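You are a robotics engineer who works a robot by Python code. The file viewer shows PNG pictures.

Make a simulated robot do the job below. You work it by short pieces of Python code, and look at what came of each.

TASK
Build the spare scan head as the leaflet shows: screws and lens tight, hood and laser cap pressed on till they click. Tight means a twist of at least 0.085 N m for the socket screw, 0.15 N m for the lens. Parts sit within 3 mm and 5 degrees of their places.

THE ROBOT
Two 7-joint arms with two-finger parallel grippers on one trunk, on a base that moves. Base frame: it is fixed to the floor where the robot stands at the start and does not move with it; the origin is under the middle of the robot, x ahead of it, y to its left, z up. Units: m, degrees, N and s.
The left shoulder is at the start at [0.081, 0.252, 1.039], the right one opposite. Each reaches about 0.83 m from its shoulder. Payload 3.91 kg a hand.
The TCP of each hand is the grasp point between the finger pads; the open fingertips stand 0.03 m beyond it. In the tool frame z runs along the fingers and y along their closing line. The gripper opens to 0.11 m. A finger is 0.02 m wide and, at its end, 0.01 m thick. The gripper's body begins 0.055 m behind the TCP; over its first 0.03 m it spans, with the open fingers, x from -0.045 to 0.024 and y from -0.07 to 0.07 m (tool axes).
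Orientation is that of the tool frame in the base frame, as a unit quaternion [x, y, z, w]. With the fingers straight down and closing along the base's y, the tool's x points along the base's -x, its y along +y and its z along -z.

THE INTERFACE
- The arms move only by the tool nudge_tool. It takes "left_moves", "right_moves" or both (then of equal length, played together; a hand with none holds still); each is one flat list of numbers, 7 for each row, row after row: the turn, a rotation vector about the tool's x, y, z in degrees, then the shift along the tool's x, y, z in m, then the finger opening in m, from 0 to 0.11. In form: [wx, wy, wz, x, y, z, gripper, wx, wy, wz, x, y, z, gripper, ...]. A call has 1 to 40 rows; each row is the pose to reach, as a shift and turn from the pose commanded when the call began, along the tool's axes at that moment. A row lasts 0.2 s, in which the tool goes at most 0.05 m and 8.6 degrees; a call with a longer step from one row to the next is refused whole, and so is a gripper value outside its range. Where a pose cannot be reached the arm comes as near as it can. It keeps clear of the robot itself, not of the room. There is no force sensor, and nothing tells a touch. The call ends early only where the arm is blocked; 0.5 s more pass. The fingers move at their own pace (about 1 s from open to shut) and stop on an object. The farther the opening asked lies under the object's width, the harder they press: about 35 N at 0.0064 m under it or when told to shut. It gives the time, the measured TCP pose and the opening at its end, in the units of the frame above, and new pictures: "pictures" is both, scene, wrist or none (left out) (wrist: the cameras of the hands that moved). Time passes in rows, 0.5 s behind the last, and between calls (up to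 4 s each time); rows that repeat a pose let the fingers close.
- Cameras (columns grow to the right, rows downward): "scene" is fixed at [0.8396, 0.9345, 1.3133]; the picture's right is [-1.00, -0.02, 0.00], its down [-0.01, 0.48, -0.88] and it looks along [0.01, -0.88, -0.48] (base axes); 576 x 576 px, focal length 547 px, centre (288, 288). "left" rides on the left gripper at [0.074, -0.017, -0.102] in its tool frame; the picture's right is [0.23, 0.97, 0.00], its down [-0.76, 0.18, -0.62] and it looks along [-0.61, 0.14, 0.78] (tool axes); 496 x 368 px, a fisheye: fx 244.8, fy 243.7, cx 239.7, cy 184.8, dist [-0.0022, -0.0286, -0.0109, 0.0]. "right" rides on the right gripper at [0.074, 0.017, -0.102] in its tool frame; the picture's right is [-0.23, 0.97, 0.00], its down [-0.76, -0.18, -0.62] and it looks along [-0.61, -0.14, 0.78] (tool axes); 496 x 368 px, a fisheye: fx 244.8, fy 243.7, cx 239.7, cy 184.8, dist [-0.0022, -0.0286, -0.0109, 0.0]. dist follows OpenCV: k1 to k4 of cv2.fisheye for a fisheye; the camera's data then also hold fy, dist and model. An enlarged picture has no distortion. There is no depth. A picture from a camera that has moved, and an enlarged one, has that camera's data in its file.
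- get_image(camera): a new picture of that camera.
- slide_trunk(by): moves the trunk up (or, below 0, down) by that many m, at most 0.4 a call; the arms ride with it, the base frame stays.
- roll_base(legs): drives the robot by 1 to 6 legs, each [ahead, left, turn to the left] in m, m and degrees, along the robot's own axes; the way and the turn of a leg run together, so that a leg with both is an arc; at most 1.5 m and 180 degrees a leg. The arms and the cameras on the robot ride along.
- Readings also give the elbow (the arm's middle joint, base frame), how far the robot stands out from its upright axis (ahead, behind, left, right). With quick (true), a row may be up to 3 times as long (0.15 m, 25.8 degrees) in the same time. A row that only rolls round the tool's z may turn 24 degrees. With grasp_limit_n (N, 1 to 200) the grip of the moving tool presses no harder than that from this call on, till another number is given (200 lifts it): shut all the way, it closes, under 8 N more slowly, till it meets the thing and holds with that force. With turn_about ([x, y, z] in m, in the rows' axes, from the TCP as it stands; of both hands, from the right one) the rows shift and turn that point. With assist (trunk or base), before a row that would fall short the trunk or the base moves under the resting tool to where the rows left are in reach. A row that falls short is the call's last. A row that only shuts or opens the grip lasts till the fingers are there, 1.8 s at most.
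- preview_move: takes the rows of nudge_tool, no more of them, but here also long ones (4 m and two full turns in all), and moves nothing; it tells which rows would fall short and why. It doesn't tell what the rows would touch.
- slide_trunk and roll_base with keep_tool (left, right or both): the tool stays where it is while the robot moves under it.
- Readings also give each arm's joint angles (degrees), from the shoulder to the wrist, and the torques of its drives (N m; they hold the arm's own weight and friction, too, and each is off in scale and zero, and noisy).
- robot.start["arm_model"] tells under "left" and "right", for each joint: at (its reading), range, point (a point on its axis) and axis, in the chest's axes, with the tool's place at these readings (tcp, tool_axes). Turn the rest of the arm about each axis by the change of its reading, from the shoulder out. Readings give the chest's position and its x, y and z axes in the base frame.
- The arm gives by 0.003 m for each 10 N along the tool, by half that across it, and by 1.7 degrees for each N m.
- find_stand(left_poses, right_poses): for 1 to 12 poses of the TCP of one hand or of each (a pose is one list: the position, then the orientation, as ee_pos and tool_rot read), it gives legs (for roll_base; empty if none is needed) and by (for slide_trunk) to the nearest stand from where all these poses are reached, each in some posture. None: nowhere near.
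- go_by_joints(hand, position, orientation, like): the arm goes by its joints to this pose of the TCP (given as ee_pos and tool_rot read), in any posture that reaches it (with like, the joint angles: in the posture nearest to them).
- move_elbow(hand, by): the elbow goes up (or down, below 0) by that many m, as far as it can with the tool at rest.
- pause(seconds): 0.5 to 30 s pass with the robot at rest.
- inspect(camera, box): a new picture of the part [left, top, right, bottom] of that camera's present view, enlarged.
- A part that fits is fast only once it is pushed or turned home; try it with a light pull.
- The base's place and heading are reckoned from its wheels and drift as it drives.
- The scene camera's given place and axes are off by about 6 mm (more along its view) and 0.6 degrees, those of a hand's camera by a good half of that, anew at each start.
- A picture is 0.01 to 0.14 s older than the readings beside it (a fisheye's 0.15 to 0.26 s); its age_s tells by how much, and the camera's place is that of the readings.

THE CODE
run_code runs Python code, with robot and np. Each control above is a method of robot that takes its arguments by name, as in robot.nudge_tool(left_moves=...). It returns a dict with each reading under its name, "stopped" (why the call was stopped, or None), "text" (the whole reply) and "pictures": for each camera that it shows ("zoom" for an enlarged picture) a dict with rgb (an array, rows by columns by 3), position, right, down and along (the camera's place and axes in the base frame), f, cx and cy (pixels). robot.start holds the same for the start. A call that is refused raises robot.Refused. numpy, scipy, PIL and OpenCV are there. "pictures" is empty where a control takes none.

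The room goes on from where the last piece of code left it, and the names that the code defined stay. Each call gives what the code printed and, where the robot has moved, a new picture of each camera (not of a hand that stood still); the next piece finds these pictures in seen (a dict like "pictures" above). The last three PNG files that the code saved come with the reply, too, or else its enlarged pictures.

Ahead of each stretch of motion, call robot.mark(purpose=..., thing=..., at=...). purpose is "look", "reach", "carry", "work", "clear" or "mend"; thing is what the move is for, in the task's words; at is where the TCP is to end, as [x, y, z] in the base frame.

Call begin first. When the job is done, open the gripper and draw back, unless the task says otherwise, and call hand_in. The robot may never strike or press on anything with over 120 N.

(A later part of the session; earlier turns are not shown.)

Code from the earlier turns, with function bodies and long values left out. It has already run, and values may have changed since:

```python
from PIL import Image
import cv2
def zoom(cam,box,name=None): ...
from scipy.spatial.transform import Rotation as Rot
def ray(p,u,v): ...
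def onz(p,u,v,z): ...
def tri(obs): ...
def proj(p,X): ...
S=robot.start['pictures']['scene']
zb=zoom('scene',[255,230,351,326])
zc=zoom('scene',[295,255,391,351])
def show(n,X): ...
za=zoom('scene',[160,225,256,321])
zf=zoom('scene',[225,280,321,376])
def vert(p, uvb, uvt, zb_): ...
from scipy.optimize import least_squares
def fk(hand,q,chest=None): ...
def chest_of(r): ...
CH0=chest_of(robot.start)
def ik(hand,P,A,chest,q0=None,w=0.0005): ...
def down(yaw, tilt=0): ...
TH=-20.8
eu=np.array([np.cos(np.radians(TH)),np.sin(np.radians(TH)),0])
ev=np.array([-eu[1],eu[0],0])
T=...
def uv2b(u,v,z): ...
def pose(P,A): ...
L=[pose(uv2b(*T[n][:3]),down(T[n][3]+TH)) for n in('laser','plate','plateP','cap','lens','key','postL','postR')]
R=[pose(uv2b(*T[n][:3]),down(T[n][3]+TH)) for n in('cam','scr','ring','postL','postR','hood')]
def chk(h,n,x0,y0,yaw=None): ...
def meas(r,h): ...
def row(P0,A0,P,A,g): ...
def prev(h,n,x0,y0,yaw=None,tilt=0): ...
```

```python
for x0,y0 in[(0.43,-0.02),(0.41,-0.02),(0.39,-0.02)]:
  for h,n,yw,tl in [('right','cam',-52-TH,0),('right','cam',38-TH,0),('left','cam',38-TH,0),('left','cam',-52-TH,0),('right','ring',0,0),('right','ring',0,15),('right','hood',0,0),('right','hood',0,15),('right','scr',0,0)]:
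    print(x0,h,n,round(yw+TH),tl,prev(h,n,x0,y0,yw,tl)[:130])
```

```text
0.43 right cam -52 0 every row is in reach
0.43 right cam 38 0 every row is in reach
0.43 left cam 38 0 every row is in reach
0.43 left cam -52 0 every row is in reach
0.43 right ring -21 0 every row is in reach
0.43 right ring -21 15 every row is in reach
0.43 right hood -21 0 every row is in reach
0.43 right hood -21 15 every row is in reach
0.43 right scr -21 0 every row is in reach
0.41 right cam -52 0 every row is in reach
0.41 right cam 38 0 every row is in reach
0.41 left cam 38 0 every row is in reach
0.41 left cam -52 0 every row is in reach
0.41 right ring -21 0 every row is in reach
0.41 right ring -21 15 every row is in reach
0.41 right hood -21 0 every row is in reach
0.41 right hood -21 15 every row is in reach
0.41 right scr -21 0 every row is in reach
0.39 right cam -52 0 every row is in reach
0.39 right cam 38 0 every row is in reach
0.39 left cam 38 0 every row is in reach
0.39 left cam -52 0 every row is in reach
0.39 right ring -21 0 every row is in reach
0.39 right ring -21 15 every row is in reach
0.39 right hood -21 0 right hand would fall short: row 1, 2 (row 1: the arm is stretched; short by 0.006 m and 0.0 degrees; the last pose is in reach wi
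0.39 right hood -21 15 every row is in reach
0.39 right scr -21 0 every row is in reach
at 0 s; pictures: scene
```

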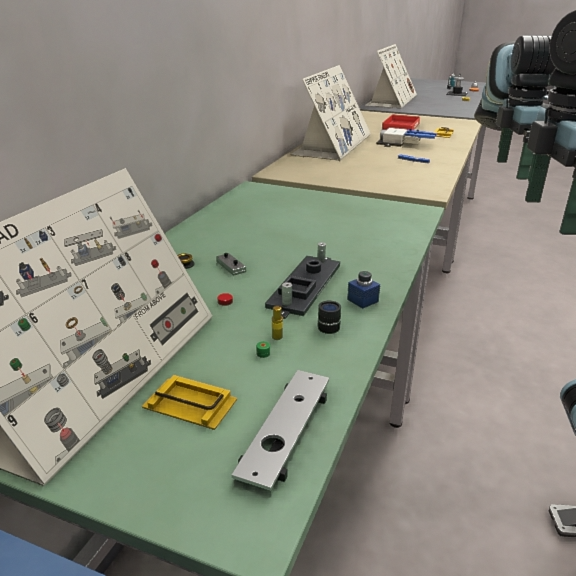

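```python
robot.mark(purpose="reach",thing="scan head parts on the bench",at=[0.806,-0.205,1.017])
r=robot.roll_base(legs=[[0.42,-0.012,0.0]])
print(r['text']); last=r
```

```text
clock: 3.0
left_ee_pos: [0.9162, 0.2157, 1.0716]
left_tool_rot: [-0.007, 1.0, 0.0, 0.0]
left_grip_width: 0.1101
left_joint angles: [140.0, 41.0, -72.8, 98.2, -72.2, 115.2, -116.8]
left_joint torques: [16.93, -1.29, 5.15, -2.76, 0.15, 0.14, -0.15]
left_elbow: [0.7677, 0.4457, 1.1241]
right_ee_pos: [0.8233, -0.1944, 1.0152]
right_tool_rot: [-0.008, 1.0, 0.001, 0.0]
right_grip_width: 0.11
right_joint angles: [126.3, 43.7, -59.4, 124.0, -68.8, 115.2, -94.3]
right_joint torques: [13.96, -1.58, 6.55, -0.96, -0.03, 0.16, -0.12]
right_elbow: [0.78, -0.4657, 1.0656]
trunk travel left (down, up): [-0.3, 0.214]
robot x, y, heading: [0.4338, -0.0073, 0.9]
stands out: [0.537, 0.315, 0.524, 0.539]
chest position: [0.4967, -0.0069, 1.0495]
chest axes: [[0.8325, 0.0129, -0.5538], [-0.0155, 0.9999, 0.0], [0.5538, 0.0086, 0.8326]]
at 3 s; pictures: scene, right, left
```

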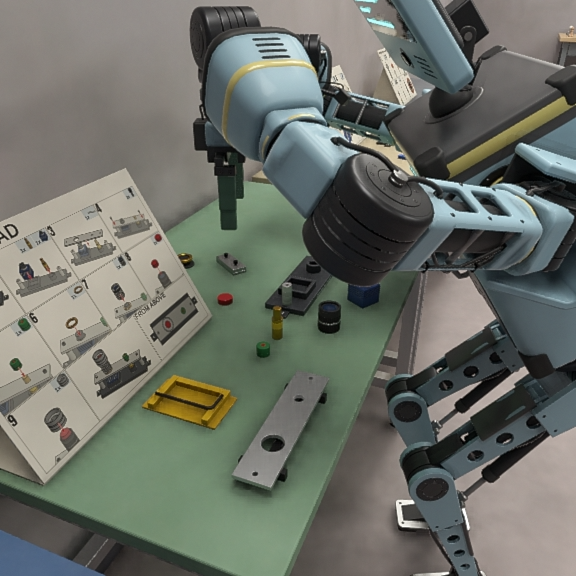

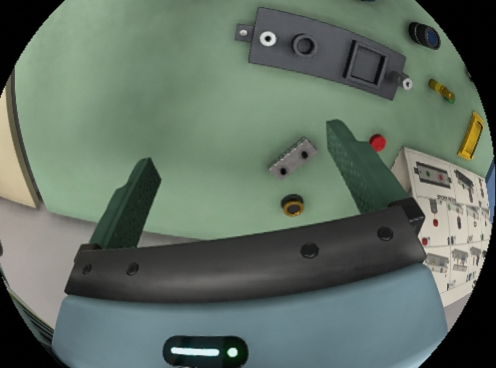

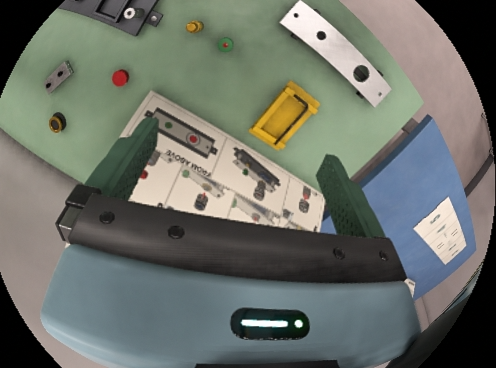

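```python
R1=seen['right'];L1=seen['left']
r1a=zoom('right',[230,0,420,130],'a.png'); r1b=zoom('right',[255,115,415,245],'b.png'); r1c=zoom('right',[385,135,496,310],'c.png')
for p in(r1a,r1b,r1c): print({a:b for a,b in p.items() if a!='rgb'}, p['rgb'].shape)
```

```text
{'position': array([ 0.7497, -0.1784,  1.1191]), 'right': array([ 0.2125,  0.9772, -0.0011]), 'down': array([ 0.7651, -0.1656,  0.6223]), 'along': array([ 0.6078, -0.133 , -0.7829]), 'f': 225.9, 'cx': 11.3, 'cy': 484.3, 'age_s': 0.216} (496, 496, 3)
{'position': array([ 0.7497, -0.1784,  1.1191]), 'right': array([ 0.2125,  0.9772, -0.0011]), 'down': array([ 0.7651, -0.1656,  0.6223]), 'along': array([ 0.6078, -0.133 , -0.7829]), 'f': 576.3, 'cx': -36.3, 'cy': 263.4, 'age_s': 0.216} (496, 496, 3)
{'position': array([ 0.7497, -0.1784,  1.1191]), 'right': array([ 0.2125,  0.9772, -0.0011]), 'down': array([ 0.7651, -0.1656,  0.6223]), 'along': array([ 0.6078, -0.133 , -0.7829]), 'f': 115.6, 'cx': 247.8, 'cy': 247.8, 'age_s': 0.216} (496, 496, 3)
at 3 s; pictures: a.png, b.png, c.png
```

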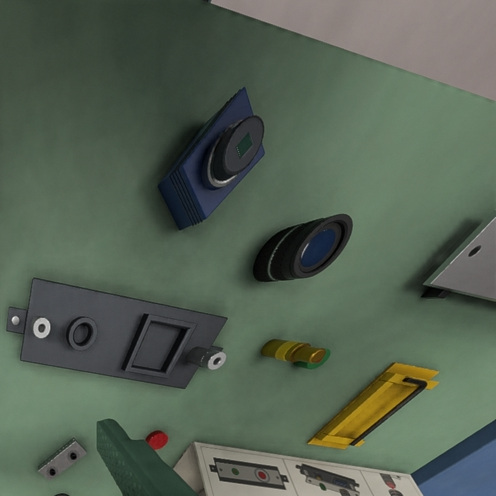

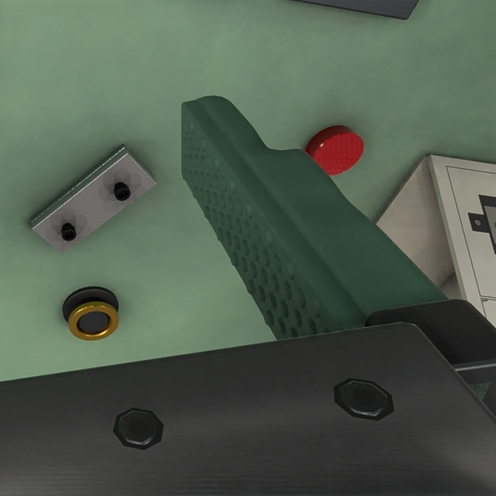

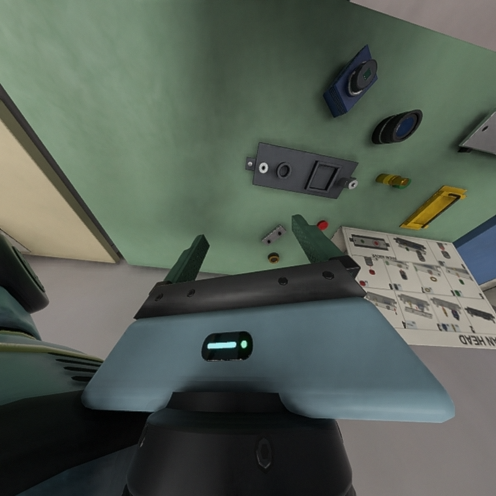

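```python
l1a=zoom('left',[20,50,160,190],'a.png'); l1b=zoom('left',[140,100,335,240],'b.png'); l1c=zoom('left',[405,190,475,270],'c.png')
```

```text
at 3 s; pictures: a.png, b.png, c.png
```

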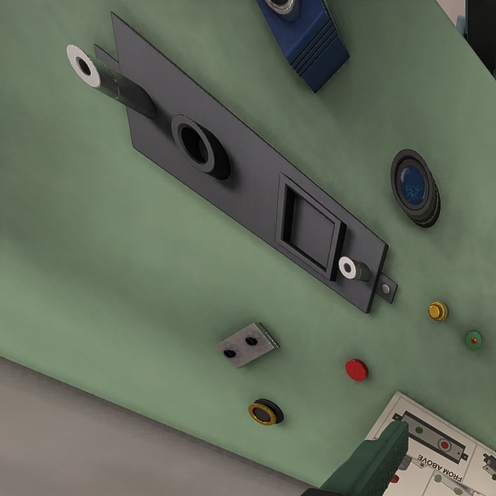

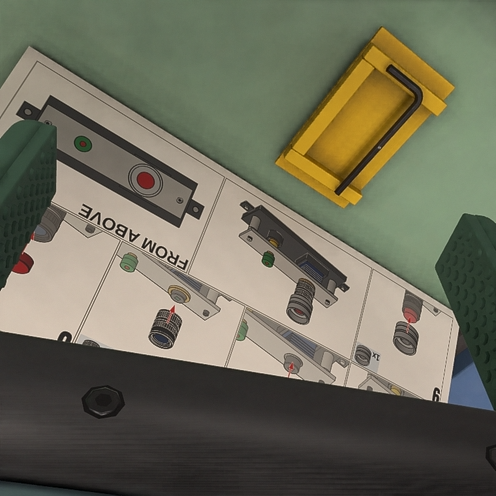

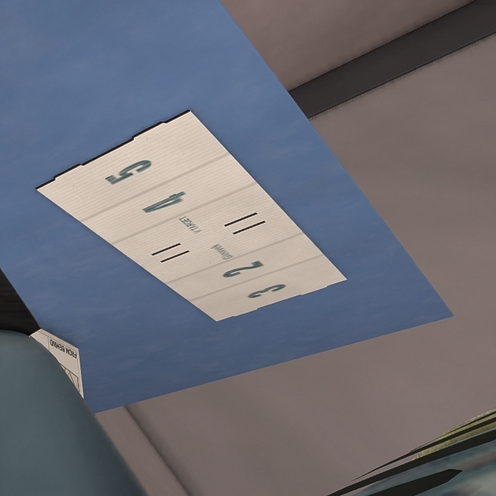

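```python
def ortho(p,z,u0,u1,v0,v1,res):
    us=np.arange(u1,u0,-res);vs=np.arange(v1,v0,-res)
    U,V=np.meshgrid(us,vs,indexing='ij')
    X=U[...,None]*eu+V[...,None]*ev+np.array([0,0,z])
    uv=proj(p,X.reshape(-1,3)).reshape(*U.shape,2).astype(np.float32)
    dep=(X-np.array(p['position']))@np.array(p['along'])
    if p.get('model')!='fisheye': uv[dep<=0]=-10
    return cv2.remap(p['rgb'],uv[...,0],uv[...,1],cv2.INTER_CUBIC)
ims=[ortho(p,0.772,0.5,1.35,-0.45,0.95,0.002) for p in(S,R1,L1)]
Image.fromarray(np.vstack(ims)).save('a.png')
p=zoom('left',[100,120,170,200],'b.png')
p=zoom('right',[340,150,430,240],'c.png')
```

```text
at 3 s; pictures: a.png, b.png, c.png
```

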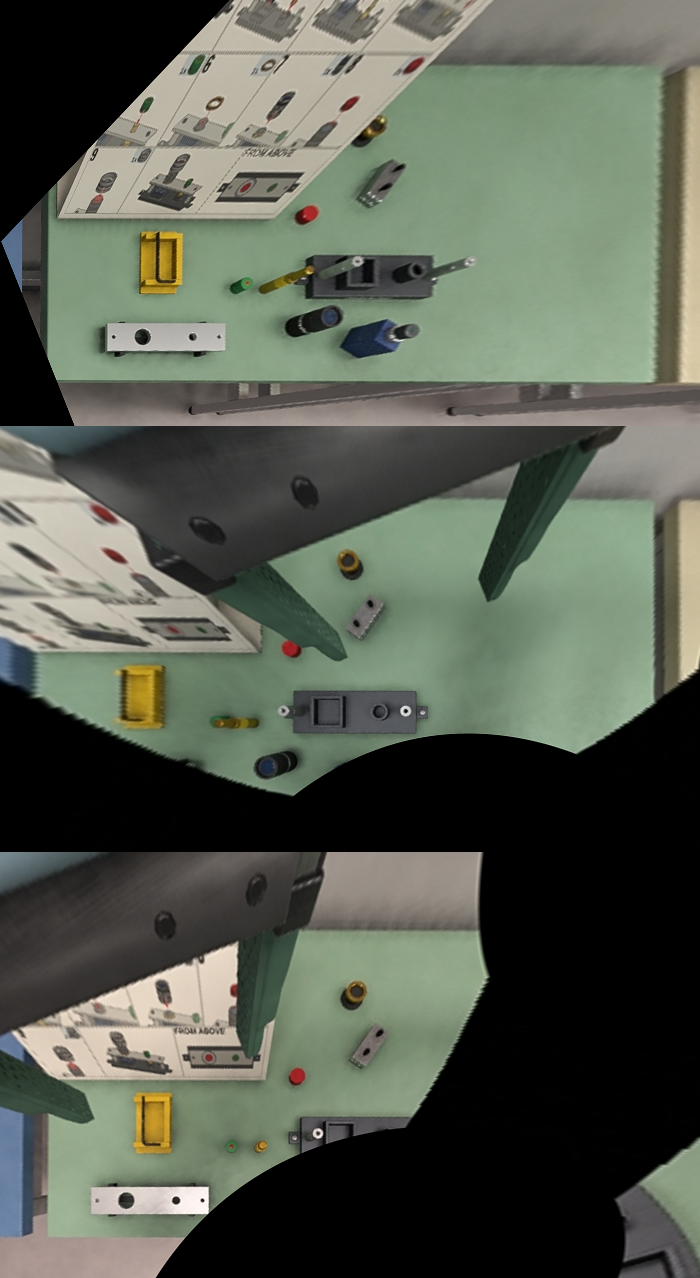

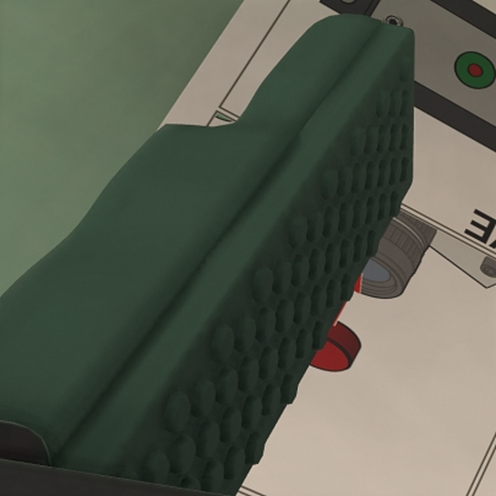

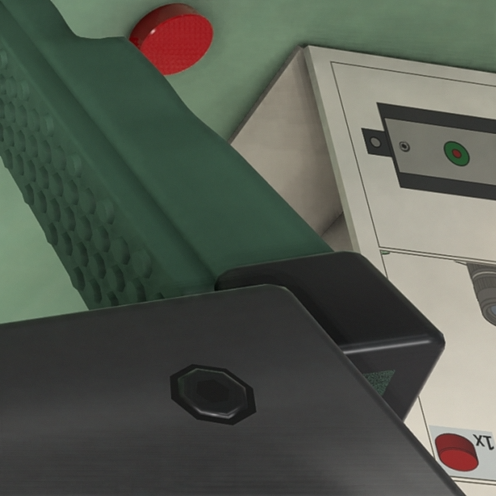

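```python
import pickle
from PIL import ImageDraw
from scipy.ndimage import map_coordinates, gaussian_filter
print({k:v for k,v in last.items() if k not in('pictures','text')})
print({a:b for a,b in L1.items() if a!='rgb'})
def zat(cam,P,half=42,name=None,view=None):
    v=view if view is not None else robot.get_image(camera=cam)['pictures'][cam]
    u,w=proj(v,P)[0]; H,W=v['rgb'].shape[:2]
    u=min(max(u,half),W-half); w=min(max(w,half),H-half)
    return zoom(cam,[int(round(u-half)),int(round(w-half)),int(round(u+half)),int(round(w+half))],name)
r1d=zoom('right',[232,8,322,78],'a.png'); r1e=zoom('right',[335,35,418,105],'b.png'); r1f=zoom('right',[255,132,340,222],'c.png')
for p in(r1d,r1e,r1f): print(p['f'],p['cx'],p['cy'])
```

```text
{'stopped': None, 'clock': 3.0, 'left_ee_pos': [0.9162, 0.2157, 1.0716], 'left_tool_rot': [-0.007, 1.0, 0.0, 0.0], 'left_grip_width': 0.1101, 'left_joint angles': [140.0, 41.0, -72.8, 98.2, -72.2, 115.2, -116.8], 'left_joint torques': [16.93, -1.29, 5.15, -2.76, 0.15, 0.14, -0.15], 'left_elbow': [0.7677, 0.4457, 1.1241], 'right_ee_pos': [0.8233, -0.1944, 1.0152], 'right_tool_rot': [-0.008, 1.0, 0.001, 0.0], 'right_grip_width': 0.11, 'right_joint angles': [126.3, 43.7, -59.4, 124.0, -68.8, 115.2, -94.3], 'right_joint torques': [13.96, -1.58, 6.55, -0.96, -0.03, 0.16, -0.12], 'right_elbow': [0.78, -0.4657, 1.0656], 'trunk travel left (down, up)': [-0.3, 0.214], 'robot x, y, heading': [0.4338, -0.0073, 0.9], 'stands out': [0.537, 0.315, 0.524, 0.539], 'chest position': [0.4967, -0.0069, 1.0495], 'chest axes': [[0.8325, 0.0129, -0.5538], [-0.0155, 0.9999, 0.0], [0.5538, 0.0086, 0.8326]]}
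{'position': array([0.8435, 0.1987, 1.1726]), 'right': array([-0.2418,  0.9704, -0.    ]), 'down': array([0.7591, 0.1892, 0.623 ]), 'along': array([ 0.6045,  0.1506, -0.7823]), 'f': 244.8, 'cx': 239.7, 'cy': 184.8, 'fy': 243.7, 'dist': array([-0.0022, -0.0286, -0.0109,  0.    ]), 'model': 'fisheye', 'age_s': 0.25}
1011.4 42.6 970.7
666.3 -285.6 697.6
1246.7 -67.4 291.8
at 3 s; pictures: a.png, b.png, c.png
```

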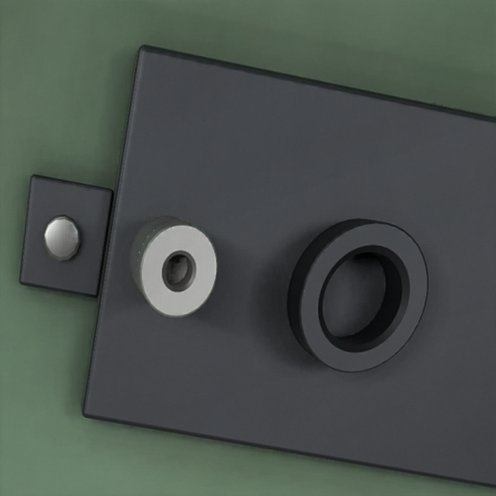

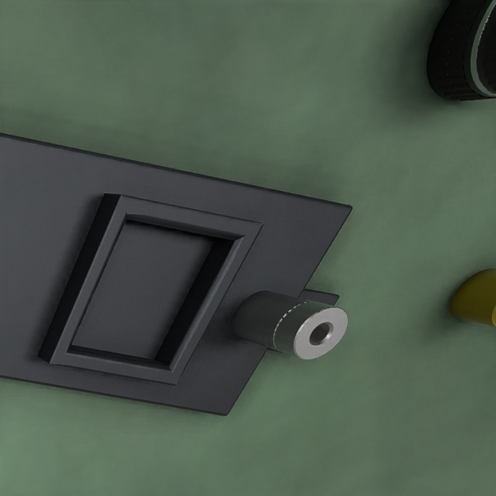

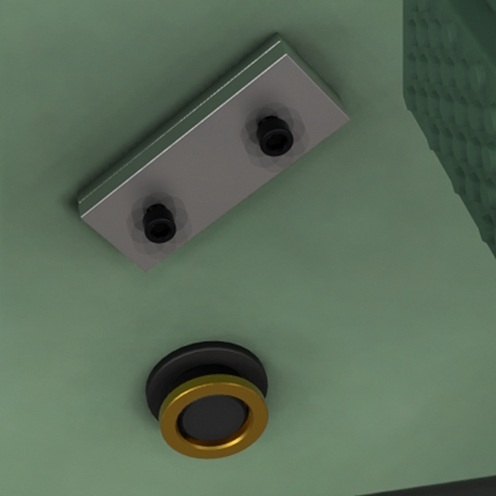

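```python
l1d=zoom('left',[95,0,178,50],'a.png'); l1e=zoom('left',[38,55,138,140],'b.png'); l1f=zoom('left',[170,0,253,70],'c.png')
for p in(l1d,l1e,l1f): print(p['f'],p['cx'],p['cy'])
```

```text
734.3 709.2 936.9
521.3 729.1 535.1
987.5 401.4 1000.8
at 3 s; pictures: a.png, b.png, c.png
```

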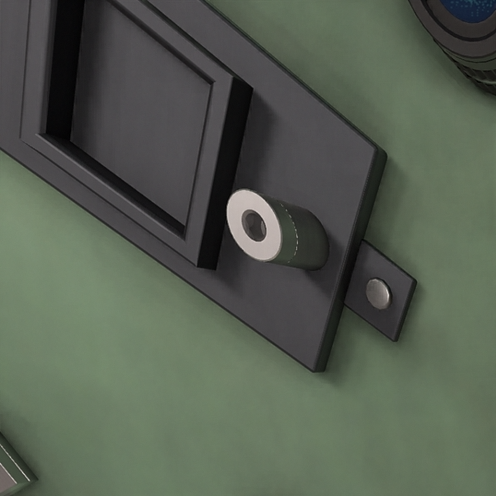

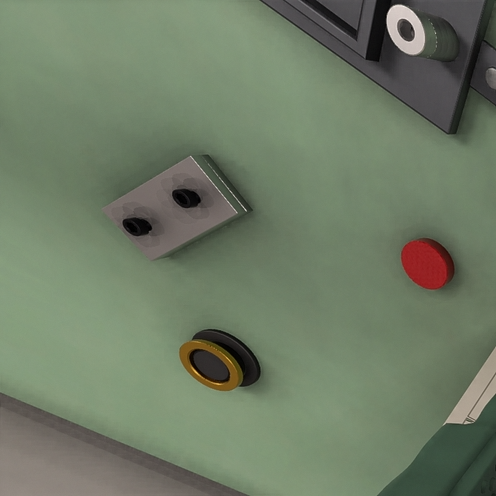

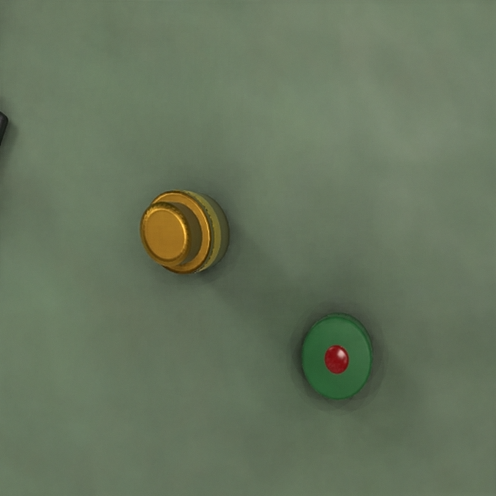

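```python
OB={
'postL':[(r1e,321,333.5),(l1d,254,225.5),(zb,191.5,329)],
'postR':[(r1d,178.5,270.5),(l1a,83,66),(zb,401,85)],
'bcLF':[(r1e,227,415),(l1d,315,372),(zb,59,439)],
'bcLN':[(r1e,352,207),(l1d,377,150),(zb,294,488)],
'bcRN':[(r1d,142,48),(l1a,112,12),(zb,512,188)],
'bcRF':[(r1d,84,416),(l1a,134,147),(zb,310,153)],
'sock':[(r1d,364,298),(l1a,192,143),(zb,352,196)],
'ring':[(r1f,214,421),(l1e,210,365),(za,146,193)],
'scr1':[(r1f,277,141),(l1e,183,198),(za,453,217)],
'scr2':[(r1f,160,229),(l1e,133,227),(za,396,173)],
'filt':[(r1b,338,153),(l1e,425,264),(za,391,432)],
'laser':[(r1a,317,355),(l1f,164,234),(zf,313,170)],
'lens':[(r1a,322,246),(l1a,412,184),(zc,208,309)],
'camtop':[(r1a,244,146),None,(zc,420,112)],
}
PT={}
for n,o in OB.items():
    if o[1] is not None:
        X,e=tri(o[:2]); PT[n]=X; print(n,X,np.round(e[0]*1000,1))
```

```text
postL [0.8485 0.0409 0.8281] 0.3
postR [ 0.7759 -0.1507  0.8213] 0.0
bcLF [0.8905 0.0405 0.7865] 1.0
bcLN [0.8165 0.0683 0.7873] 0.6
bcRN [ 0.7329 -0.1498  0.7793] 0.6
bcRF [ 0.8084 -0.1788  0.7787] 1.0
sock [ 0.7938 -0.102   0.8014] 0.1
ring [ 1.0799 -0.1453  0.7905] 4.3
scr1 [ 0.9633 -0.1185  0.7946] 2.9
scr2 [ 0.9888 -0.1562  0.7939] 3.1
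filt [0.9681 0.0183 0.7864] 2.1
laser [0.8626 0.1381 0.838 ] 0.2
lens [0.7705 0.1062 0.8226] 1.7
at 3 s; pictures: none, as the robot has not moved
```

```python
# state: x,y,z,yaw,tilt,side,grip
def ori(s): return (Rot.from_euler('z',s[3],degrees=True)*Rot.from_euler('y',-s[4],degrees=True)*Rot.from_euler('x',s[5],degrees=True)*Rot.from_quat([0,1,0,0])).as_matrix()
ST={'left':np.array([0.916,0.216,1.0714,0.88,0,0,0.11]),'right':np.array([0.8226,-0.1941,1.0165,0.88,0,0,0.11])}
def W(h,base=None,**k):
    s=(ST[h] if base is None else base).copy()
    for i,n in enumerate(['x','y','z','yaw','tilt','side','g']):
        if n in k: s[i]=k[n]
        if 'd'+n in k: s[i]+=k['d'+n]
    if 'p' in k: s[:len(k['p'])]=k['p']
    if 'dp' in k: s[:len(k['dp'])]+=k['dp']
    return s
def plan(h,wps,v=0.04,w=7.5,smooth=True):
    cur=ST[h].copy(); out=[]
    for wp in wps:
        vv=v; ww=w
        if isinstance(wp,tuple):
            if len(wp)>2: ww=wp[2]
            wp,vv=wp[0],wp[1]
        ang=np.linalg.norm(wp[3:6]-cur[3:6])
        n=max(1,int(np.ceil(max(np.linalg.norm(wp[:3]-cur[:3])/vv,ang/ww)-1e-6)))
        out+=[cur+(wp-cur)*(i+1)/n for i in range(n)]; cur=wp.copy()
    out=np.array(out)
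    if smooth and len(out)>1:
        e=np.vstack([ST[h],ST[h],out,out[-1],out[-1]])
        out=(0.25*e[:-2]+0.5*e[1:-1]+0.25*e[2:])[:len(out)+2]
    return out
def torows(h,states):
    P0,A0=ST[h][:3],ori(ST[h]); rows=[]; pv=np.zeros(3)
    for s in states:
        rv=np.degrees(Rot.from_matrix(A0.T@ori(s)).as_rotvec()); n=np.linalg.norm(rv)
        if n>1e-6:
            rv=min([rv,rv-rv/n*360,rv+rv/n*360],key=lambda c:np.linalg.norm(c-pv))
        pv=rv
        rows+=[float(round(x,5)) for x in rv]+[float(round(x,6)) for x in A0.T@(s[:3]-P0)]+[float(np.clip(round(s[6],5),0,0.11))]
    return rows
LOG=[]
def report(r,hs):
    for h in hs:
        P,A=meas(r,h)
        print(h,'cmd',np.round(ST[h],4),'| err mm',np.round((P-ST[h][:3])*1000,1),'deg',np.round(np.degrees(Rot.from_matrix(A@ori(ST[h]).T).as_rotvec()),2),'| grip',r[h+'_grip_width'])
        print('   q',r[h+'_joint angles'],'tau',r[h+'_joint torques'])
    print('   t',r['clock'],'stopped',r['stopped'],'chest',r['chest position'])
def run(plans,pre=False,quiet=False,**kw):
    global last
    n=max(len(p) for p in plans.values())
    plans={h:np.vstack([p]+[p[-1:]]*(n-len(p))) for h,p in plans.items()}
    args={h+'_moves':torows(h,p) for h,p in plans.items()}
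    if pre:
        t=robot.preview_move(**args)['text']; print(n,'rows:',t); return 'every row is in reach' in t and 'short' not in t
    r=robot.nudge_tool(**args,**kw); last=r
    for h,p in plans.items(): ST[h]=p[-1].copy()
    LOG.append(({h:ST[h].copy() for h in ST},{k:v for k,v in r.items() if k!='pictures'}))
    if not quiet or r['stopped']: report(r,plans.keys())
    if r['stopped'] or 'short' in r['text']: print(r['text'])
    return r
def go(plans,**kw):
    n=max(len(p) for p in plans.values())
    pl={h:np.vstack([p]+[p[-1:]]*(n-len(p))) for h,p in plans.items()}
    t=robot.preview_move(**{h+'_moves':torows(h,p) for h,p in pl.items()})['text']
    if 'short' in t: raise RuntimeError(t)
    return run(plans,**kw)
pl_=plan('right',[W('right',p=[0.715,-0.015,0.915],yaw=-45,g=0.08),W('right',p=[0.699,0.0115,0.885],yaw=-52,g=0.075)])
run({'right':pl_},pre=True)
```

```text
11 rows: every row is in reach
at 3 s; pictures: scene
```

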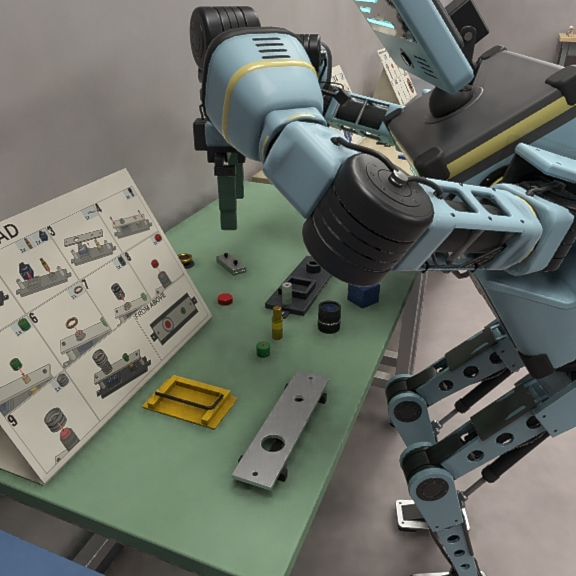

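```python
rf1a=zoom('right',[105,145,188,228],'a.png'); rf1b=zoom('right',[305,108,388,191],'b.png')
lf1a=zoom('left',[105,105,188,188]); lf1b=zoom('left',[295,142,378,225])
STOP1={'right':(ST['right'].copy(),last),'left':(ST['left'].copy(),last)}
def nomcam(p,r,h):
    P,A=meas(r,h); return A.T@(np.array(p['position'])-P),A.T@np.array([p['right'],p['down'],p['along']]).T
print(nomcam(R1,last,'right'));print(nomcam(robot.start['pictures']['right'],robot.start,'right'))
print(nomcam(L1,last,'left'));print(nomcam(robot.start['pictures']['left'],robot.start,'left'))
```

```text
(array([ 0.0733,  0.0174, -0.1039]), array([[-0.2281, -0.7624, -0.6056],
       [ 0.9737, -0.1766, -0.1443],
       [ 0.0031, -0.6226,  0.7826]]))
(array([ 0.0732,  0.0173, -0.1011]), array([[-0.2277, -0.762 , -0.6062],
       [ 0.9738, -0.179 , -0.1407],
       [-0.0014, -0.6223,  0.7827]]))
(array([ 0.0729, -0.016 , -0.101 ]), array([[ 0.2282, -0.7617, -0.6065],
       [ 0.9737,  0.1786,  0.1421],
       [ 0.    , -0.623 ,  0.7823]]))
(array([ 0.0728, -0.0176, -0.1015]), array([[ 0.2271, -0.7624, -0.606 ],
       [ 0.9739,  0.1771,  0.1422],
       [-0.001 , -0.6225,  0.7826]]))
at 3 s; pictures: a.png, b.png
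```

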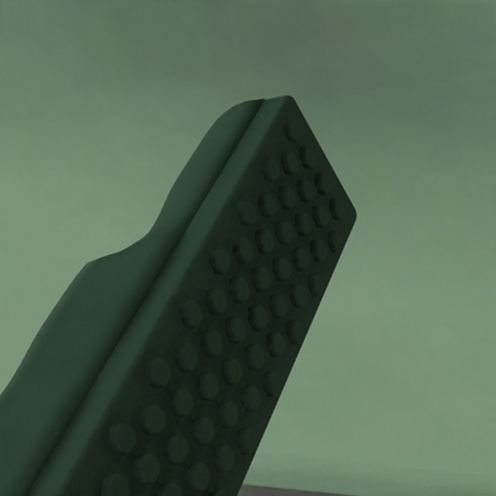

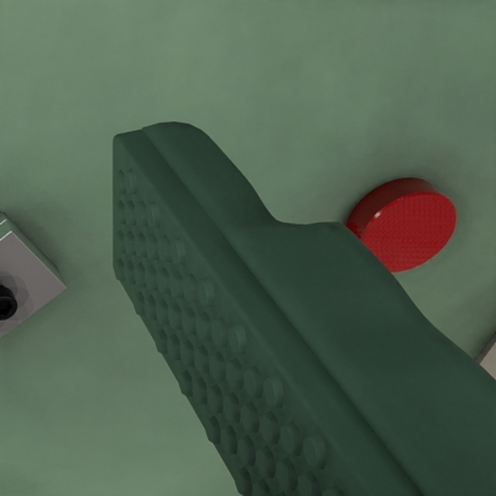

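```python
robot.mark(purpose="reach",thing="camera (blue block)",at=[0.699,0.0115,0.82])
r=go({'right':pl_})
```

```text
right cmd [  0.699    0.0115   0.885  -52.       0.       0.       0.075 ] | err mm [ 2.9 -0.6 -0.5] deg [-0.2  -0.16 -0.05] | grip 0.0752
   q [134.2, 5.9, -89.0, 129.4, -80.7, 85.4, -3.8] tau [12.57, -0.82, 7.07, -0.36, -0.28, 0.11, -0.12]
   t 5.7 stopped None chest [0.498, -0.007, 1.0457]
at 6 s; pictures: scene, right
```

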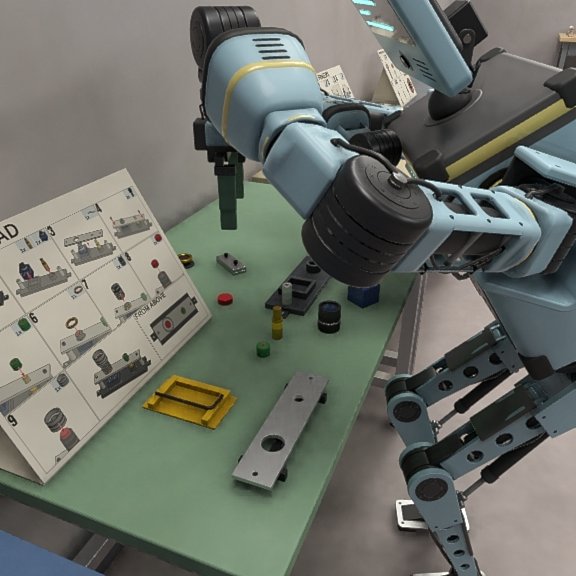

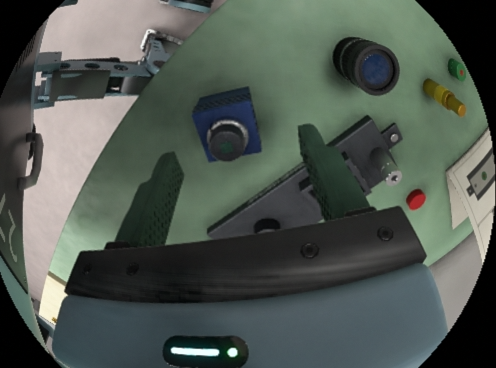

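```python
R2=seen['right']; STOP2={'right':(ST['right'].copy(),last)}
print({a:b for a,b in R2.items() if a!='rgb'})
r2a=zoom('right',[183,82,268,167],'a.png'); r2b=zoom('right',[345,110,445,215],'b.png'); r2c=zoom('right',[195,170,285,250],'c.png')
```

```text
{'position': array([0.6688, 0.0807, 0.9855]), 'right': array([ 0.9087,  0.4174, -0.0003]), 'down': array([ 0.3253, -0.7078,  0.627 ]), 'along': array([ 0.2615, -0.5699, -0.7789]), 'f': 244.8, 'cx': 239.7, 'cy': 184.8, 'fy': 243.7, 'dist': array([-0.0022, -0.0286, -0.0109,  0.    ]), 'model': 'fisheye', 'age_s': 0.23}
at 6 s; pictures: a.png, b.png, c.png
```

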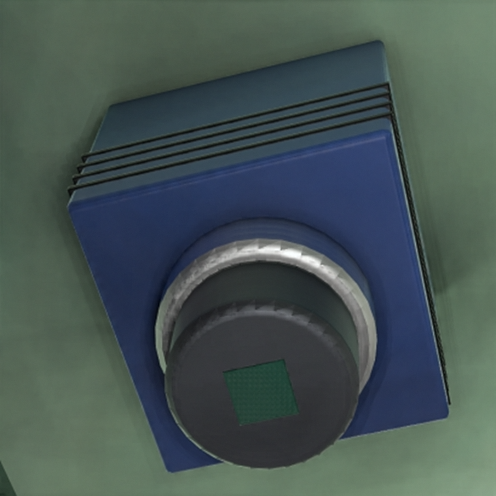

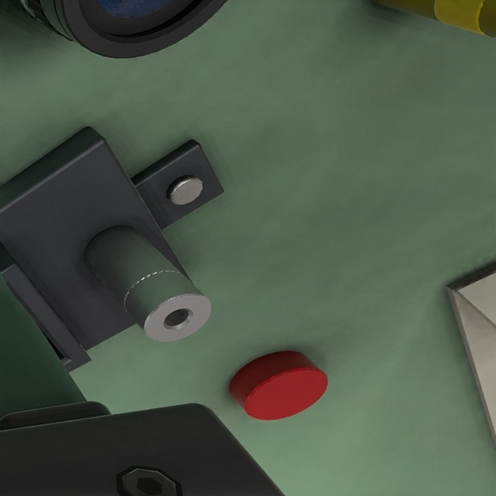

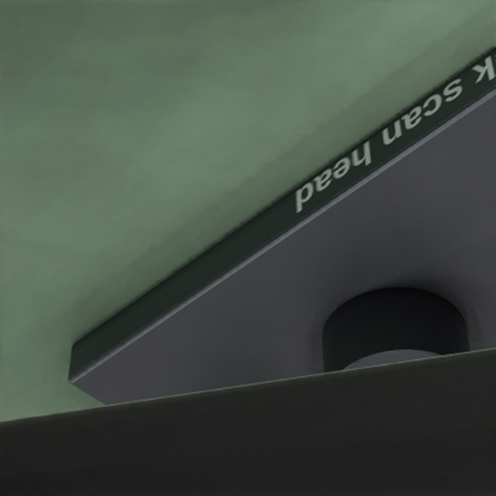

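```python
rf2a=zoom('right',[125,140,208,223],'a.png'); rf2b=zoom('right',[275,112,358,195],'b.png'); r2d=zoom('right',[340,45,470,130],'c.png')
```

```text
at 6 s; pictures: a.png, b.png, c.png
```

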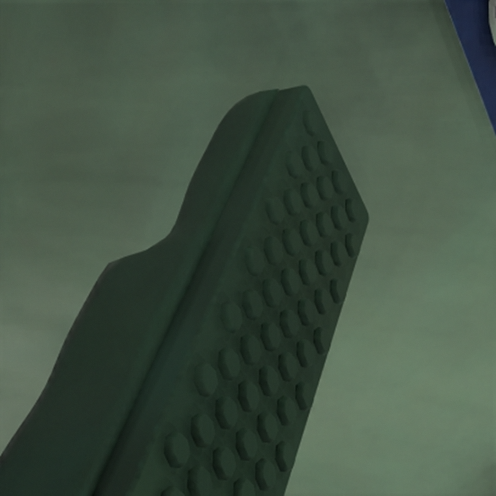

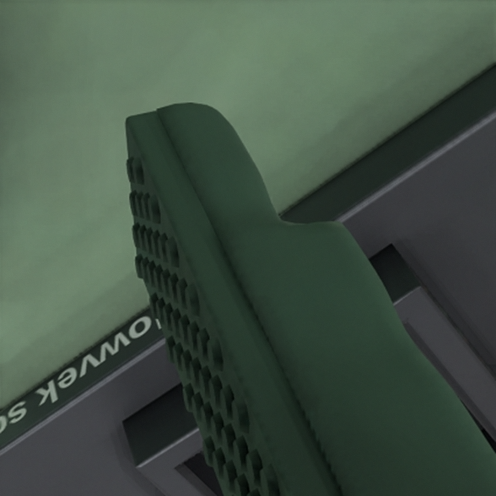

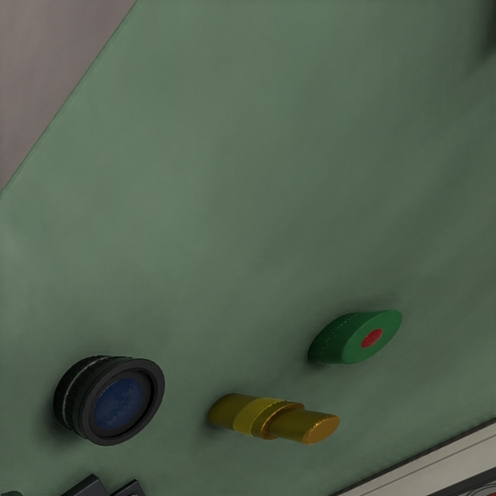

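```python
def orth(M): return Rot.from_matrix(M).as_matrix()
NOM={'right':(np.array([0.0736,0.0172,-0.102]),orth(np.array([[-0.2278,0.9737,0],[-0.762,-0.178,-0.6228],[-0.6063,-0.1418,0.7825]]).T)),
     'left':(np.array([0.0736,-0.0172,-0.102]),orth(np.array([[0.2278,0.9737,0],[-0.762,0.178,-0.6228],[-0.6063,0.1418,0.7825]]).T))}
def rv(v): return Rot.from_rotvec(np.radians(v)).as_matrix()
PAR={};PRI={};OBS=[];STOPS={}
def par(n,v,s=None):
    PAR[n]=np.atleast_1d(np.array(v,float)).copy()
    if s is not None: PRI[n]=(PAR[n].copy(),np.broadcast_to(np.array(s,float),PAR[n].shape).copy())
def addstop(k,h,cmd,r,pic,usecmd=True):
    P0,A0=cmd[:3].copy(),ori(cmd); ms=[]
    P,A=meas(r,h); ms.append((P,A,0.0011,0.13))
    Ac=orth(np.array([pic['right'],pic['down'],pic['along']]).T)@NOM[h][1].T
    ms.append((np.array(pic['position'])-Ac@NOM[h][0],Ac,0.0011,0.13))
    if usecmd: ms.append((P0,A0,0.0008,0.2))
    d=np.array([np.r_[m[0]-P0,np.degrees(Rot.from_matrix(m[1]@A0.T).as_rotvec())] for m in ms]); w=np.array([[1/m[2]**2]*3+[1/m[3]**2]*3 for m in ms])
    STOPS[k]=(h,P0,A0,r[h+'_grip_width']); par('s'+k,(d*w).sum(0)/w.sum(0),1/np.sqrt(w.sum(0)))
    return d
def tcp(k,Q=None):
    Q=PAR if Q is None else Q
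    h,P0,A0,g=STOPS[k]; s=Q['s'+k]; return P0+s[:3],rv(s[3:])@A0
def mount(h,Q=None):
    Q=PAR if Q is None else Q
    m=Q['m'+h]; return NOM[h][0]+m[:3],rv(m[3:])@NOM[h][1]
SC0=(np.array(S['position']),orth(np.array([S['right'],S['down'],S['along']]).T))
def campose(k,Q=None):
    Q=PAR if Q is None else Q
    if k=='S': s=Q['scene']; return SC0[0]+s[:3],rv(s[3:])@SC0[1]
    P,A=tcp(k,Q); t,M=mount(STOPS[k][0],Q); return P+A@t,A@M
def fix(p,k):
    c,M=campose(k); q=dict(p); q.update(position=c,right=M[:,0],down=M[:,1],along=M[:,2]); return q
def ob(k,p,u,v,f,s=1.5):
    if isinstance(f,str): n=f; f=(lambda Q,n=n:Q[n]); 
    else: n=getattr(f,'nm','?')
    OBS.append((k,(u-p['cx'])/p['f'],(v-p['cy'])/p['f'],f,s/p['f'],n))
def nm(n,f): f.nm=n; return f
def solve(free=None,verbose=True):
    names=[n for n in PAR if free is None or n in free]
    idx=np.cumsum([0]+[len(PAR[n]) for n in names])
    sc=np.concatenate([np.where(np.arange(len(PAR[n]))>=3,0.1,0.001) if len(PAR[n])==6 else np.full(len(PAR[n]),0.001) for n in names])
    def un(x):
        Q=dict(PAR)
        for i,n in enumerate(names): Q[n]=x[idx[i]:idx[i+1]]
        return Q
    def ores(Q):
        cp={};out=[]
        for k,x,y,f,s,n in OBS:
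            if k not in cp: cp[k]=campose(k,Q)
            c=(f(Q)-cp[k][0])@cp[k][1]; out.append(((c[0]/c[2]-x)/s,(c[1]/c[2]-y)/s))
        return np.array(out)
    def res(x):
        Q=un(x); return np.concatenate([ores(Q).ravel()]+[(Q[n]-PRI[n][0])/PRI[n][1] for n in names if n in PRI])
    s=least_squares(res,np.concatenate([PAR[n] for n in names]),x_scale=sc,loss='soft_l1',f_scale=2.0,max_nfev=40)
    for n,v in un(s.x).items(): PAR[n]=np.array(v).copy()
    C=np.linalg.pinv((s.jac*sc).T@(s.jac*sc)); sd=np.sqrt(np.diag(C))*sc
    global SD; SD={n:sd[idx[i]:idx[i+1]] for i,n in enumerate(names)}
    e=ores(PAR); print('rms',np.sqrt((e**2).mean()).round(2),'bad:',[(o[0],o[5],np.round(x,1).tolist()) for o,x in zip(OBS,e) if np.hypot(*x)>3])
def pp(*ns):
    for n in ns: print(n,PAR[n],'+-',SD.get(n))
par('mright',np.zeros(6),[.0035]*3+[.35]*3);par('mleft',np.zeros(6),[.0035]*3+[.35]*3);par('scene',np.zeros(6),[.03]*3+[1.5]*3)
addstop('R1','right',*STOP1['right'],R1);addstop('L1','left',*STOP1['left'],L1);print(addstop('R2','right',*STOP2['right'],R2))
par('zt',0.772,0.02);par('base',[0.812,-0.055,np.radians(-20.8)],[.02,.02,.1]);par('bdim',[0.04,0.117,0.01],0.005);par('post',[0.1025,0.05],0.005);par('sockp',[-0.05,0.026],0.005);par('pock',[0.05,0.03,0.022],0.005)
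def B(Q,u,v,z):
    b=Q['base'];c,s=np.cos(b[2]),np.sin(b[2]); return np.array([b[0]+c*u-s*v,b[1]+s*u+c*v,Q['zt'][0]+z])
F={}
for n,su,sv in[('LF',1,1),('LN',-1,1),('RN',-1,-1),('RF',1,-1)]:
    F['bc'+n]=nm('bc'+n,lambda Q,su=su,sv=sv:B(Q,su*Q['bdim'][0],sv*Q['bdim'][1],Q['bdim'][2]))
    F['bb'+n]=nm('bb'+n,lambda Q,su=su,sv=sv:B(Q,su*Q['bdim'][0],sv*Q['bdim'][1],0))
    F['pk'+n]=nm('pk'+n,lambda Q,su=su,sv=sv:B(Q,su*Q['pock'][1],Q['pock'][0]+sv*Q['pock'][1],Q['pock'][2]))
    F['cu'+n]=nm('cu'+n,lambda Q,su=su,sv=sv:CU(Q,su,sv,Q['cdim'][2]))
    F['cb'+n]=nm('cb'+n,lambda Q,su=su,sv=sv:CU(Q,su,sv,0))
F['postL']=nm('postL',lambda Q:B(Q,0,Q['post'][0],Q['post'][1]));F['postR']=nm('postR',lambda Q:B(Q,0,-Q['post'][0],Q['post'][1]));F['sock']=nm('sock',lambda Q:B(Q,0,Q['sockp'][0],Q['sockp'][1]))
par('cube',[0.699,0.0115,np.radians(-52)],[.02,.02,.2]);par('cdim',[0.0215,0.0215,0.038,0.06],0.01)
def CU(Q,su,sv,z):
    b=Q['cube'];c,s=np.cos(b[2]),np.sin(b[2]);u=su*Q['cdim'][0];v=sv*Q['cdim'][1]; return np.array([b[0]+c*u-s*v,b[1]+s*u+c*v,Q['zt'][0]+z])
F['camtop']=nm('camtop',lambda Q:CU(Q,0,0,Q['cdim'][3]))
for n in('ring','scr1','scr2','filt','laser','lens'): par(n,PT[n])
par('cap',[0.886,0.19,0.79])
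for n,o in OB.items():
    for k,x in zip(('R1','L1','S'),o):
        if x is not None: ob(k,x[0],x[1],x[2],F.get(n,n),2.0 if n.startswith('bc') else 1.3)
ob('L1',l1f,337,358,'cap');ob('S',zf,229,390,'cap');ob('R2',r2d,372,338,'cap');ob('R2',r2d,322,429,'laser');ob('R2',r2d,124,402,'lens')
ob('R2',r2b,178,317,F['postL']);ob('R2',r2b,286,393,'filt');ob('R2',r2b,106,140,F['bcLN'],2.5);ob('R2',r2b,90,127,F['bbLN'],2.5);ob('R2',r2c,69,380,F['bcRN'],2.5);ob('R2',r2c,73,344,F['bbRN'],2.5)
ob('S',zb,294,517,F['bbLN'],2);ob('S',zb,59,468,F['bbLF'],2)
for k,p,l in[('R1',r1e,dict(RN=(121,196),LN=(264,223),LF=(178,383),RF=(51,363))),('S',zb,dict(LN=(307,381),RN=(367,302),RF=(208,272),LF=(139,348))),('L1',l1d,dict(LN=(235,74),LF=(197,267),RF=(21,166))),('R2',r2b,dict(LF=(91,359))),('R2',rf2b,dict(RN=(135,467),LN=(421,285)))]:
    for n,uv in l.items(): ob(k,p,*uv,F['pk'+n],2.5)
for n,uv in dict(cuRN=(68,208),cuLN=(391,126),cuLF=(449,417),cuRF=(169,473),cbRN=(109,105),cbLN=(383,40),camtop=(261,392)).items(): ob('R2',r2a,*uv,F[n],2.5)
for n,uv in dict(cuLN=(414,217),cbLN=(407,322),cuLF=(320,162),cuRN=(513,177),cbLF=(314,270),cbRN=(503,283)).items(): ob('S',zc,*uv,F[n],2.5)
par('fin',[0.0097,0.0004,0.0297],[0.0005,0.0007,0.0004])
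def FT(k,sx,sy):
    def f(Q):
        P,A=tcp(k,Q); return P+A@np.array([sx*Q['fin'][0],sy*(STOPS[k][3]/2+Q['fin'][1]),Q['fin'][2]])
    return nm('fin%d%d'%(sx,sy),f)
ob('R1',rf1a,290,95,FT('R1',1,-1),2);ob('R1',rf1a,357,216,FT('R1',-1,-1),2);ob('R1',rf1b,114,136,FT('R1',1,1),2);ob('R1',rf1b,115,276,FT('R1',-1,1),3)
ob('R2',rf2a,307,85,FT('R2',1,-1),2);ob('R2',rf2a,370,218,FT('R2',-1,-1),2);ob('R2',rf2b,126,117,FT('R2',1,1),2)
solve(); pp(*PAR)
Image.fromarray(np.hstack([lf1a['rgb'],lf1b['rgb']])).save('a.png')
```

```text
[[ 0.0029 -0.0006 -0.0005 -0.2034 -0.1557 -0.0544]
 [ 0.0016 -0.     -0.0011 -0.2958 -0.1216 -0.1687]
 [ 0.      0.      0.      0.      0.      0.    ]]
rms 0.95 bad: [('L1', 'pkRF', [-0.5, -10.9])]
mright [ 0.0004  0.002   0.0037  0.2932  0.0266 -0.0757] +- [0.0007 0.0005 0.001  0.1287 0.1624 0.1243]
mleft [ 0.0044 -0.     -0.0045  0.2515 -0.1936 -0.089 ] +- [0.0016 0.0015 0.0019 0.2175 0.1918 0.1677]
scene [-0.0113 -0.0016  0.0008  0.1015  0.427   0.2553] +- [0.0031 0.0034 0.0031 0.1362 0.1369 0.1551]
sR1 [ 0.0001 -0.0002 -0.0001  0.0533  0.0602  0.0191] +- [0.0005 0.0005 0.0005 0.0785 0.0823 0.0736]
sL1 [ 0.0002  0.0002 -0.0001 -0.0142 -0.0198 -0.0478] +- [0.0006 0.0006 0.0006 0.0826 0.0823 0.0817]
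sR2 [ 0.0016 -0.0001 -0.0006 -0.2658 -0.1059 -0.0769] +- [0.0005 0.0005 0.0005 0.086  0.0787 0.0742]
zt [0.7787] +- [0.0014]
base [ 0.8089 -0.0569 -0.3633] +- [0.0007 0.0006 0.0025]
bdim [0.0394 0.1146 0.0107] +- [0.0002 0.0004 0.0005]
post [0.1004 0.0513] +- [0.0003 0.0005]
sockp [-0.0502  0.0296] +- [0.0004 0.0006]
pock [0.0452 0.0289 0.0252] +- [0.0003 0.0002 0.0005]
cube [ 0.6965  0.0025 -0.9031] +- [0.0006 0.0007 0.0057]
cdim [0.0218 0.0218 0.039  0.0598] +- [0.0002 0.0002 0.0006 0.0006]
ring [ 1.0733 -0.1457  0.7963] +- [0.0014 0.001  0.0017]
scr1 [ 0.9579 -0.1198  0.801 ] +- [0.001  0.0008 0.0015]
scr2 [ 0.9827 -0.1565  0.8007] +- [0.0011 0.0009 0.0015]
filt [0.9642 0.0152 0.7892] +- [0.0011 0.0009 0.0015]
laser [0.8593 0.1347 0.8374] +- [0.0009 0.0009 0.0013]
lens [0.7678 0.1029 0.8238] +- [0.0008 0.0009 0.0014]
cap [0.8805 0.1847 0.7962] +- [0.001  0.0011 0.0014]
fin [0.0098 0.0006 0.0297] +- [0.0001 0.0004 0.0004]
at 6 s; pictures: a.png
```

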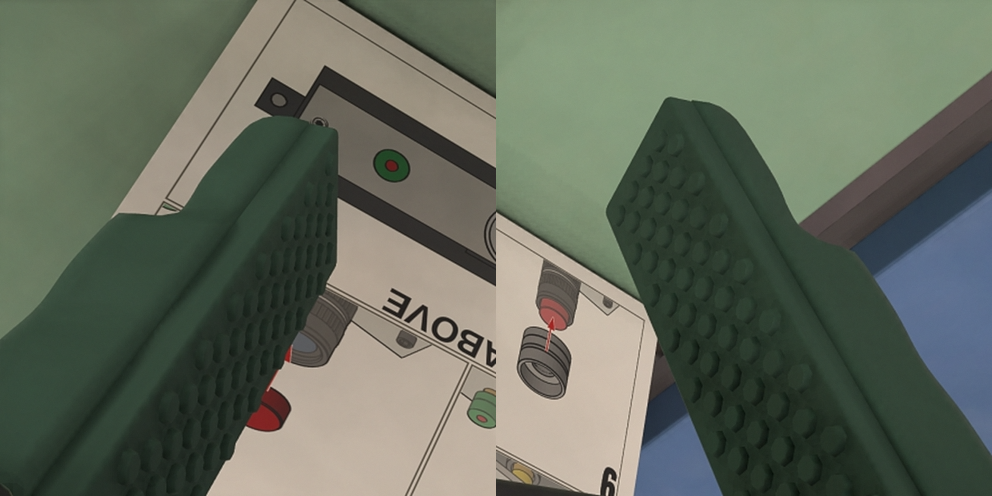

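```python
OBS[:]=[o for o in OBS if not(o[0]=='L1' and o[5]=='pkRF')]
ob('L1',lf1a,337,129,FT('L1',1,-1),2);ob('L1',lf1a,336,265,FT('L1',-1,-1),3);ob('L1',lf1b,173,97,FT('L1',1,1),2);ob('L1',lf1b,110,208,FT('L1',-1,1),2)
solve(); pp('mright','mleft','zt','base','cube','pock')
def toolray(h,p,u,v):
    t,M=mount(h); d=M@np.array([(u-p['cx'])/p['f'],(v-p['cy'])/p['f'],1]); return t,d/np.linalg.norm(d)
def toolplane(h,p,u,v,ax,val):
    t,d=toolray(h,p,u,v); return t+d*(val-t[ax])/d[ax]
for uv in[(114,136),(143,129),(195,125),(215,142),(278,222),(345,223),(400,290),(495,378)]: print(uv,toolplane('right',rf1b,*uv,0,0.01))
for n,uv in dict(a=(223,370),b=(284,359),c=(299,414),d=(239,426)).items(): print(onz(fix(r2a,'R2'),*uv,PAR['zt'][0]+PAR['cdim'][3]))
```

```text
rms 0.5 bad: []
mright [-0.0001  0.0023  0.0039  0.3551  0.1103  0.0901] +- [0.0006 0.0004 0.0009 0.124  0.1604 0.1062]
mleft [ 0.002  -0.0022 -0.0039  0.1386 -0.0815  0.1345] +- [0.0007 0.0005 0.0009 0.1344 0.169  0.1141]
zt [0.7787] +- [0.0014]
base [ 0.8092 -0.0574 -0.367 ] +- [0.0007 0.0005 0.002 ]
cube [ 0.6971  0.0022 -0.9059] +- [0.0007 0.0006 0.0056]
pock [0.0449 0.0289 0.0252] +- [0.0003 0.0002 0.0005]
(114, 136) [0.01   0.0553 0.0289]
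(143, 129) [0.01   0.0588 0.0292]
(195, 125) [0.01   0.0642 0.0274]
(215, 142) [0.01   0.0647 0.0222]
(278, 222) [0.01   0.0641 0.0026]
(345, 223) [0.01   0.0694 0.    ]
(400, 290) [ 0.01    0.0687 -0.0126]
(495, 378) [ 0.01    0.0693 -0.0266]
[0.6914 0.003  0.8385]
[0.6977 0.0076 0.8385]
[0.7026 0.0011 0.8385]
[ 0.6963 -0.0038  0.8385]
at 6 s; pictures: none, as the robot has not moved
```

```python
zt=PAR['zt'][0]; c=PAR['cube']
gp=W('right',p=[c[0]-0.0016,c[1]+0.0001,zt+0.0505],yaw=np.degrees(c[2]),g=0.062)
p1=plan('right',[W('right',gp,dz=0.035,g=0.068),(gp,0.02)])
p1=np.vstack([p1,[W('right',gp,g=0.038)]])
robot.mark(purpose="reach",thing="camera (blue block)",at=list(map(float,gp[:3])))
r=go({'right':p1})
```

```text
right cmd [  0.6955   0.0023   0.8292 -51.9023   0.       0.       0.038 ] | err mm [ 0.2 -1.5  1. ] deg [ 0.1  -0.05 -0.05] | grip 0.0436
   q [128.8, 6.7, -96.5, 132.4, -90.5, 82.2, -1.8] tau [13.27, -0.85, 6.6, 1.38, -0.13, 0.09, -0.14]
   t 7.7 stopped None chest [0.498, -0.007, 1.0457]
at 8 s; pictures: scene, right
```

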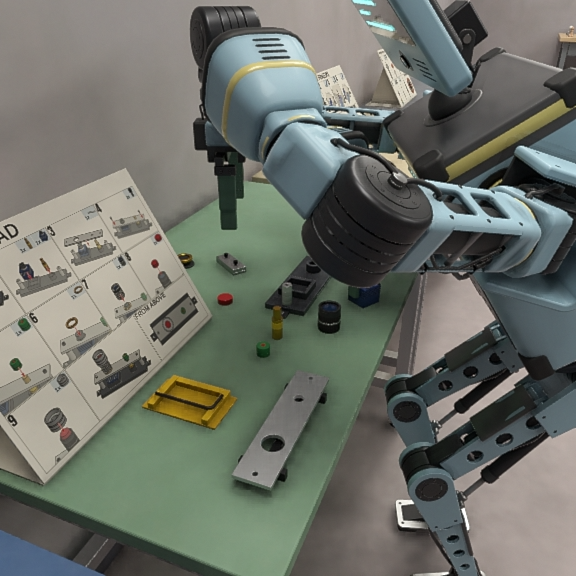

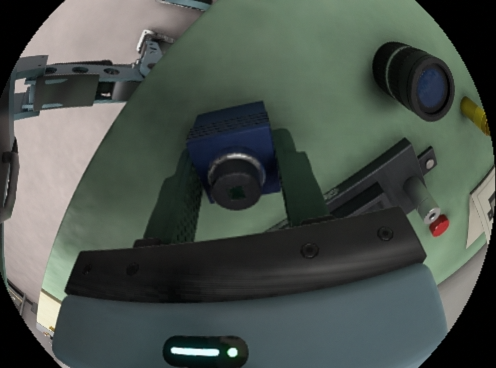

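```python
R3=seen['right']; print(addstop('R3','right',ST['right'],last,R3))
r3a=zoom('right',[175,95,295,215]); r3b=zoom('right',[375,130,455,240])
pk=B(PAR,0,PAR['pock'][0],0); byaw=np.degrees(PAR['base'][2]); print(pk,byaw)
tg=W('right',p=[pk[0]-0.001,pk[1],0.8635],yaw=byaw)
p1=plan('right',[(W('right',dz=0.046),0.03),W('right',tg,dz=0.012),(tg,0.015)])
robot.mark(purpose="carry",thing="camera (blue block)",at=[float(pk[0]),float(pk[1]),0.84])
r=go({'right':p1})
R4=robot.get_image(camera='right')['pictures']['right']; print(addstop('R4','right',ST['right'],last,R4))
r4a=zoom('right',[165,65,305,205],'a.png')
Image.fromarray(r3a['rgb']).save('b.png');Image.fromarray(r3b['rgb']).save('c.png')
```

```text
[[ 0.0002 -0.0015  0.001   0.103  -0.0501 -0.0492]
 [ 0.0014 -0.0007 -0.0007  0.1896 -0.1246 -0.0298]
 [ 0.      0.      0.      0.      0.      0.    ]]
[ 0.8253 -0.0155  0.7787] -21.02606154757673
right cmd [  0.8243  -0.0155   0.8635 -21.0261   0.       0.       0.038 ] | err mm [ 0.3 -3.5 -2. ] deg [-0.27 -0.18 -0.18] | grip 0.0434
   q [128.5, 17.4, -92.6, 116.0, -86.3, 87.1, -59.6] tau [16.21, -0.98, 7.98, 0.91, -0.1, 0.11, -0.08]
   t 10.0 stopped None chest [0.4971, -0.0075, 1.052]
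[[ 0.0003 -0.0035 -0.002  -0.2671 -0.1835 -0.1781]
 [ 0.0003 -0.0006 -0.0015 -0.185  -0.1857 -0.0806]
 [ 0.      0.      0.      0.      0.      0.    ]]
at 10 s; pictures: scene, right, a.png, b.png, c.png
```

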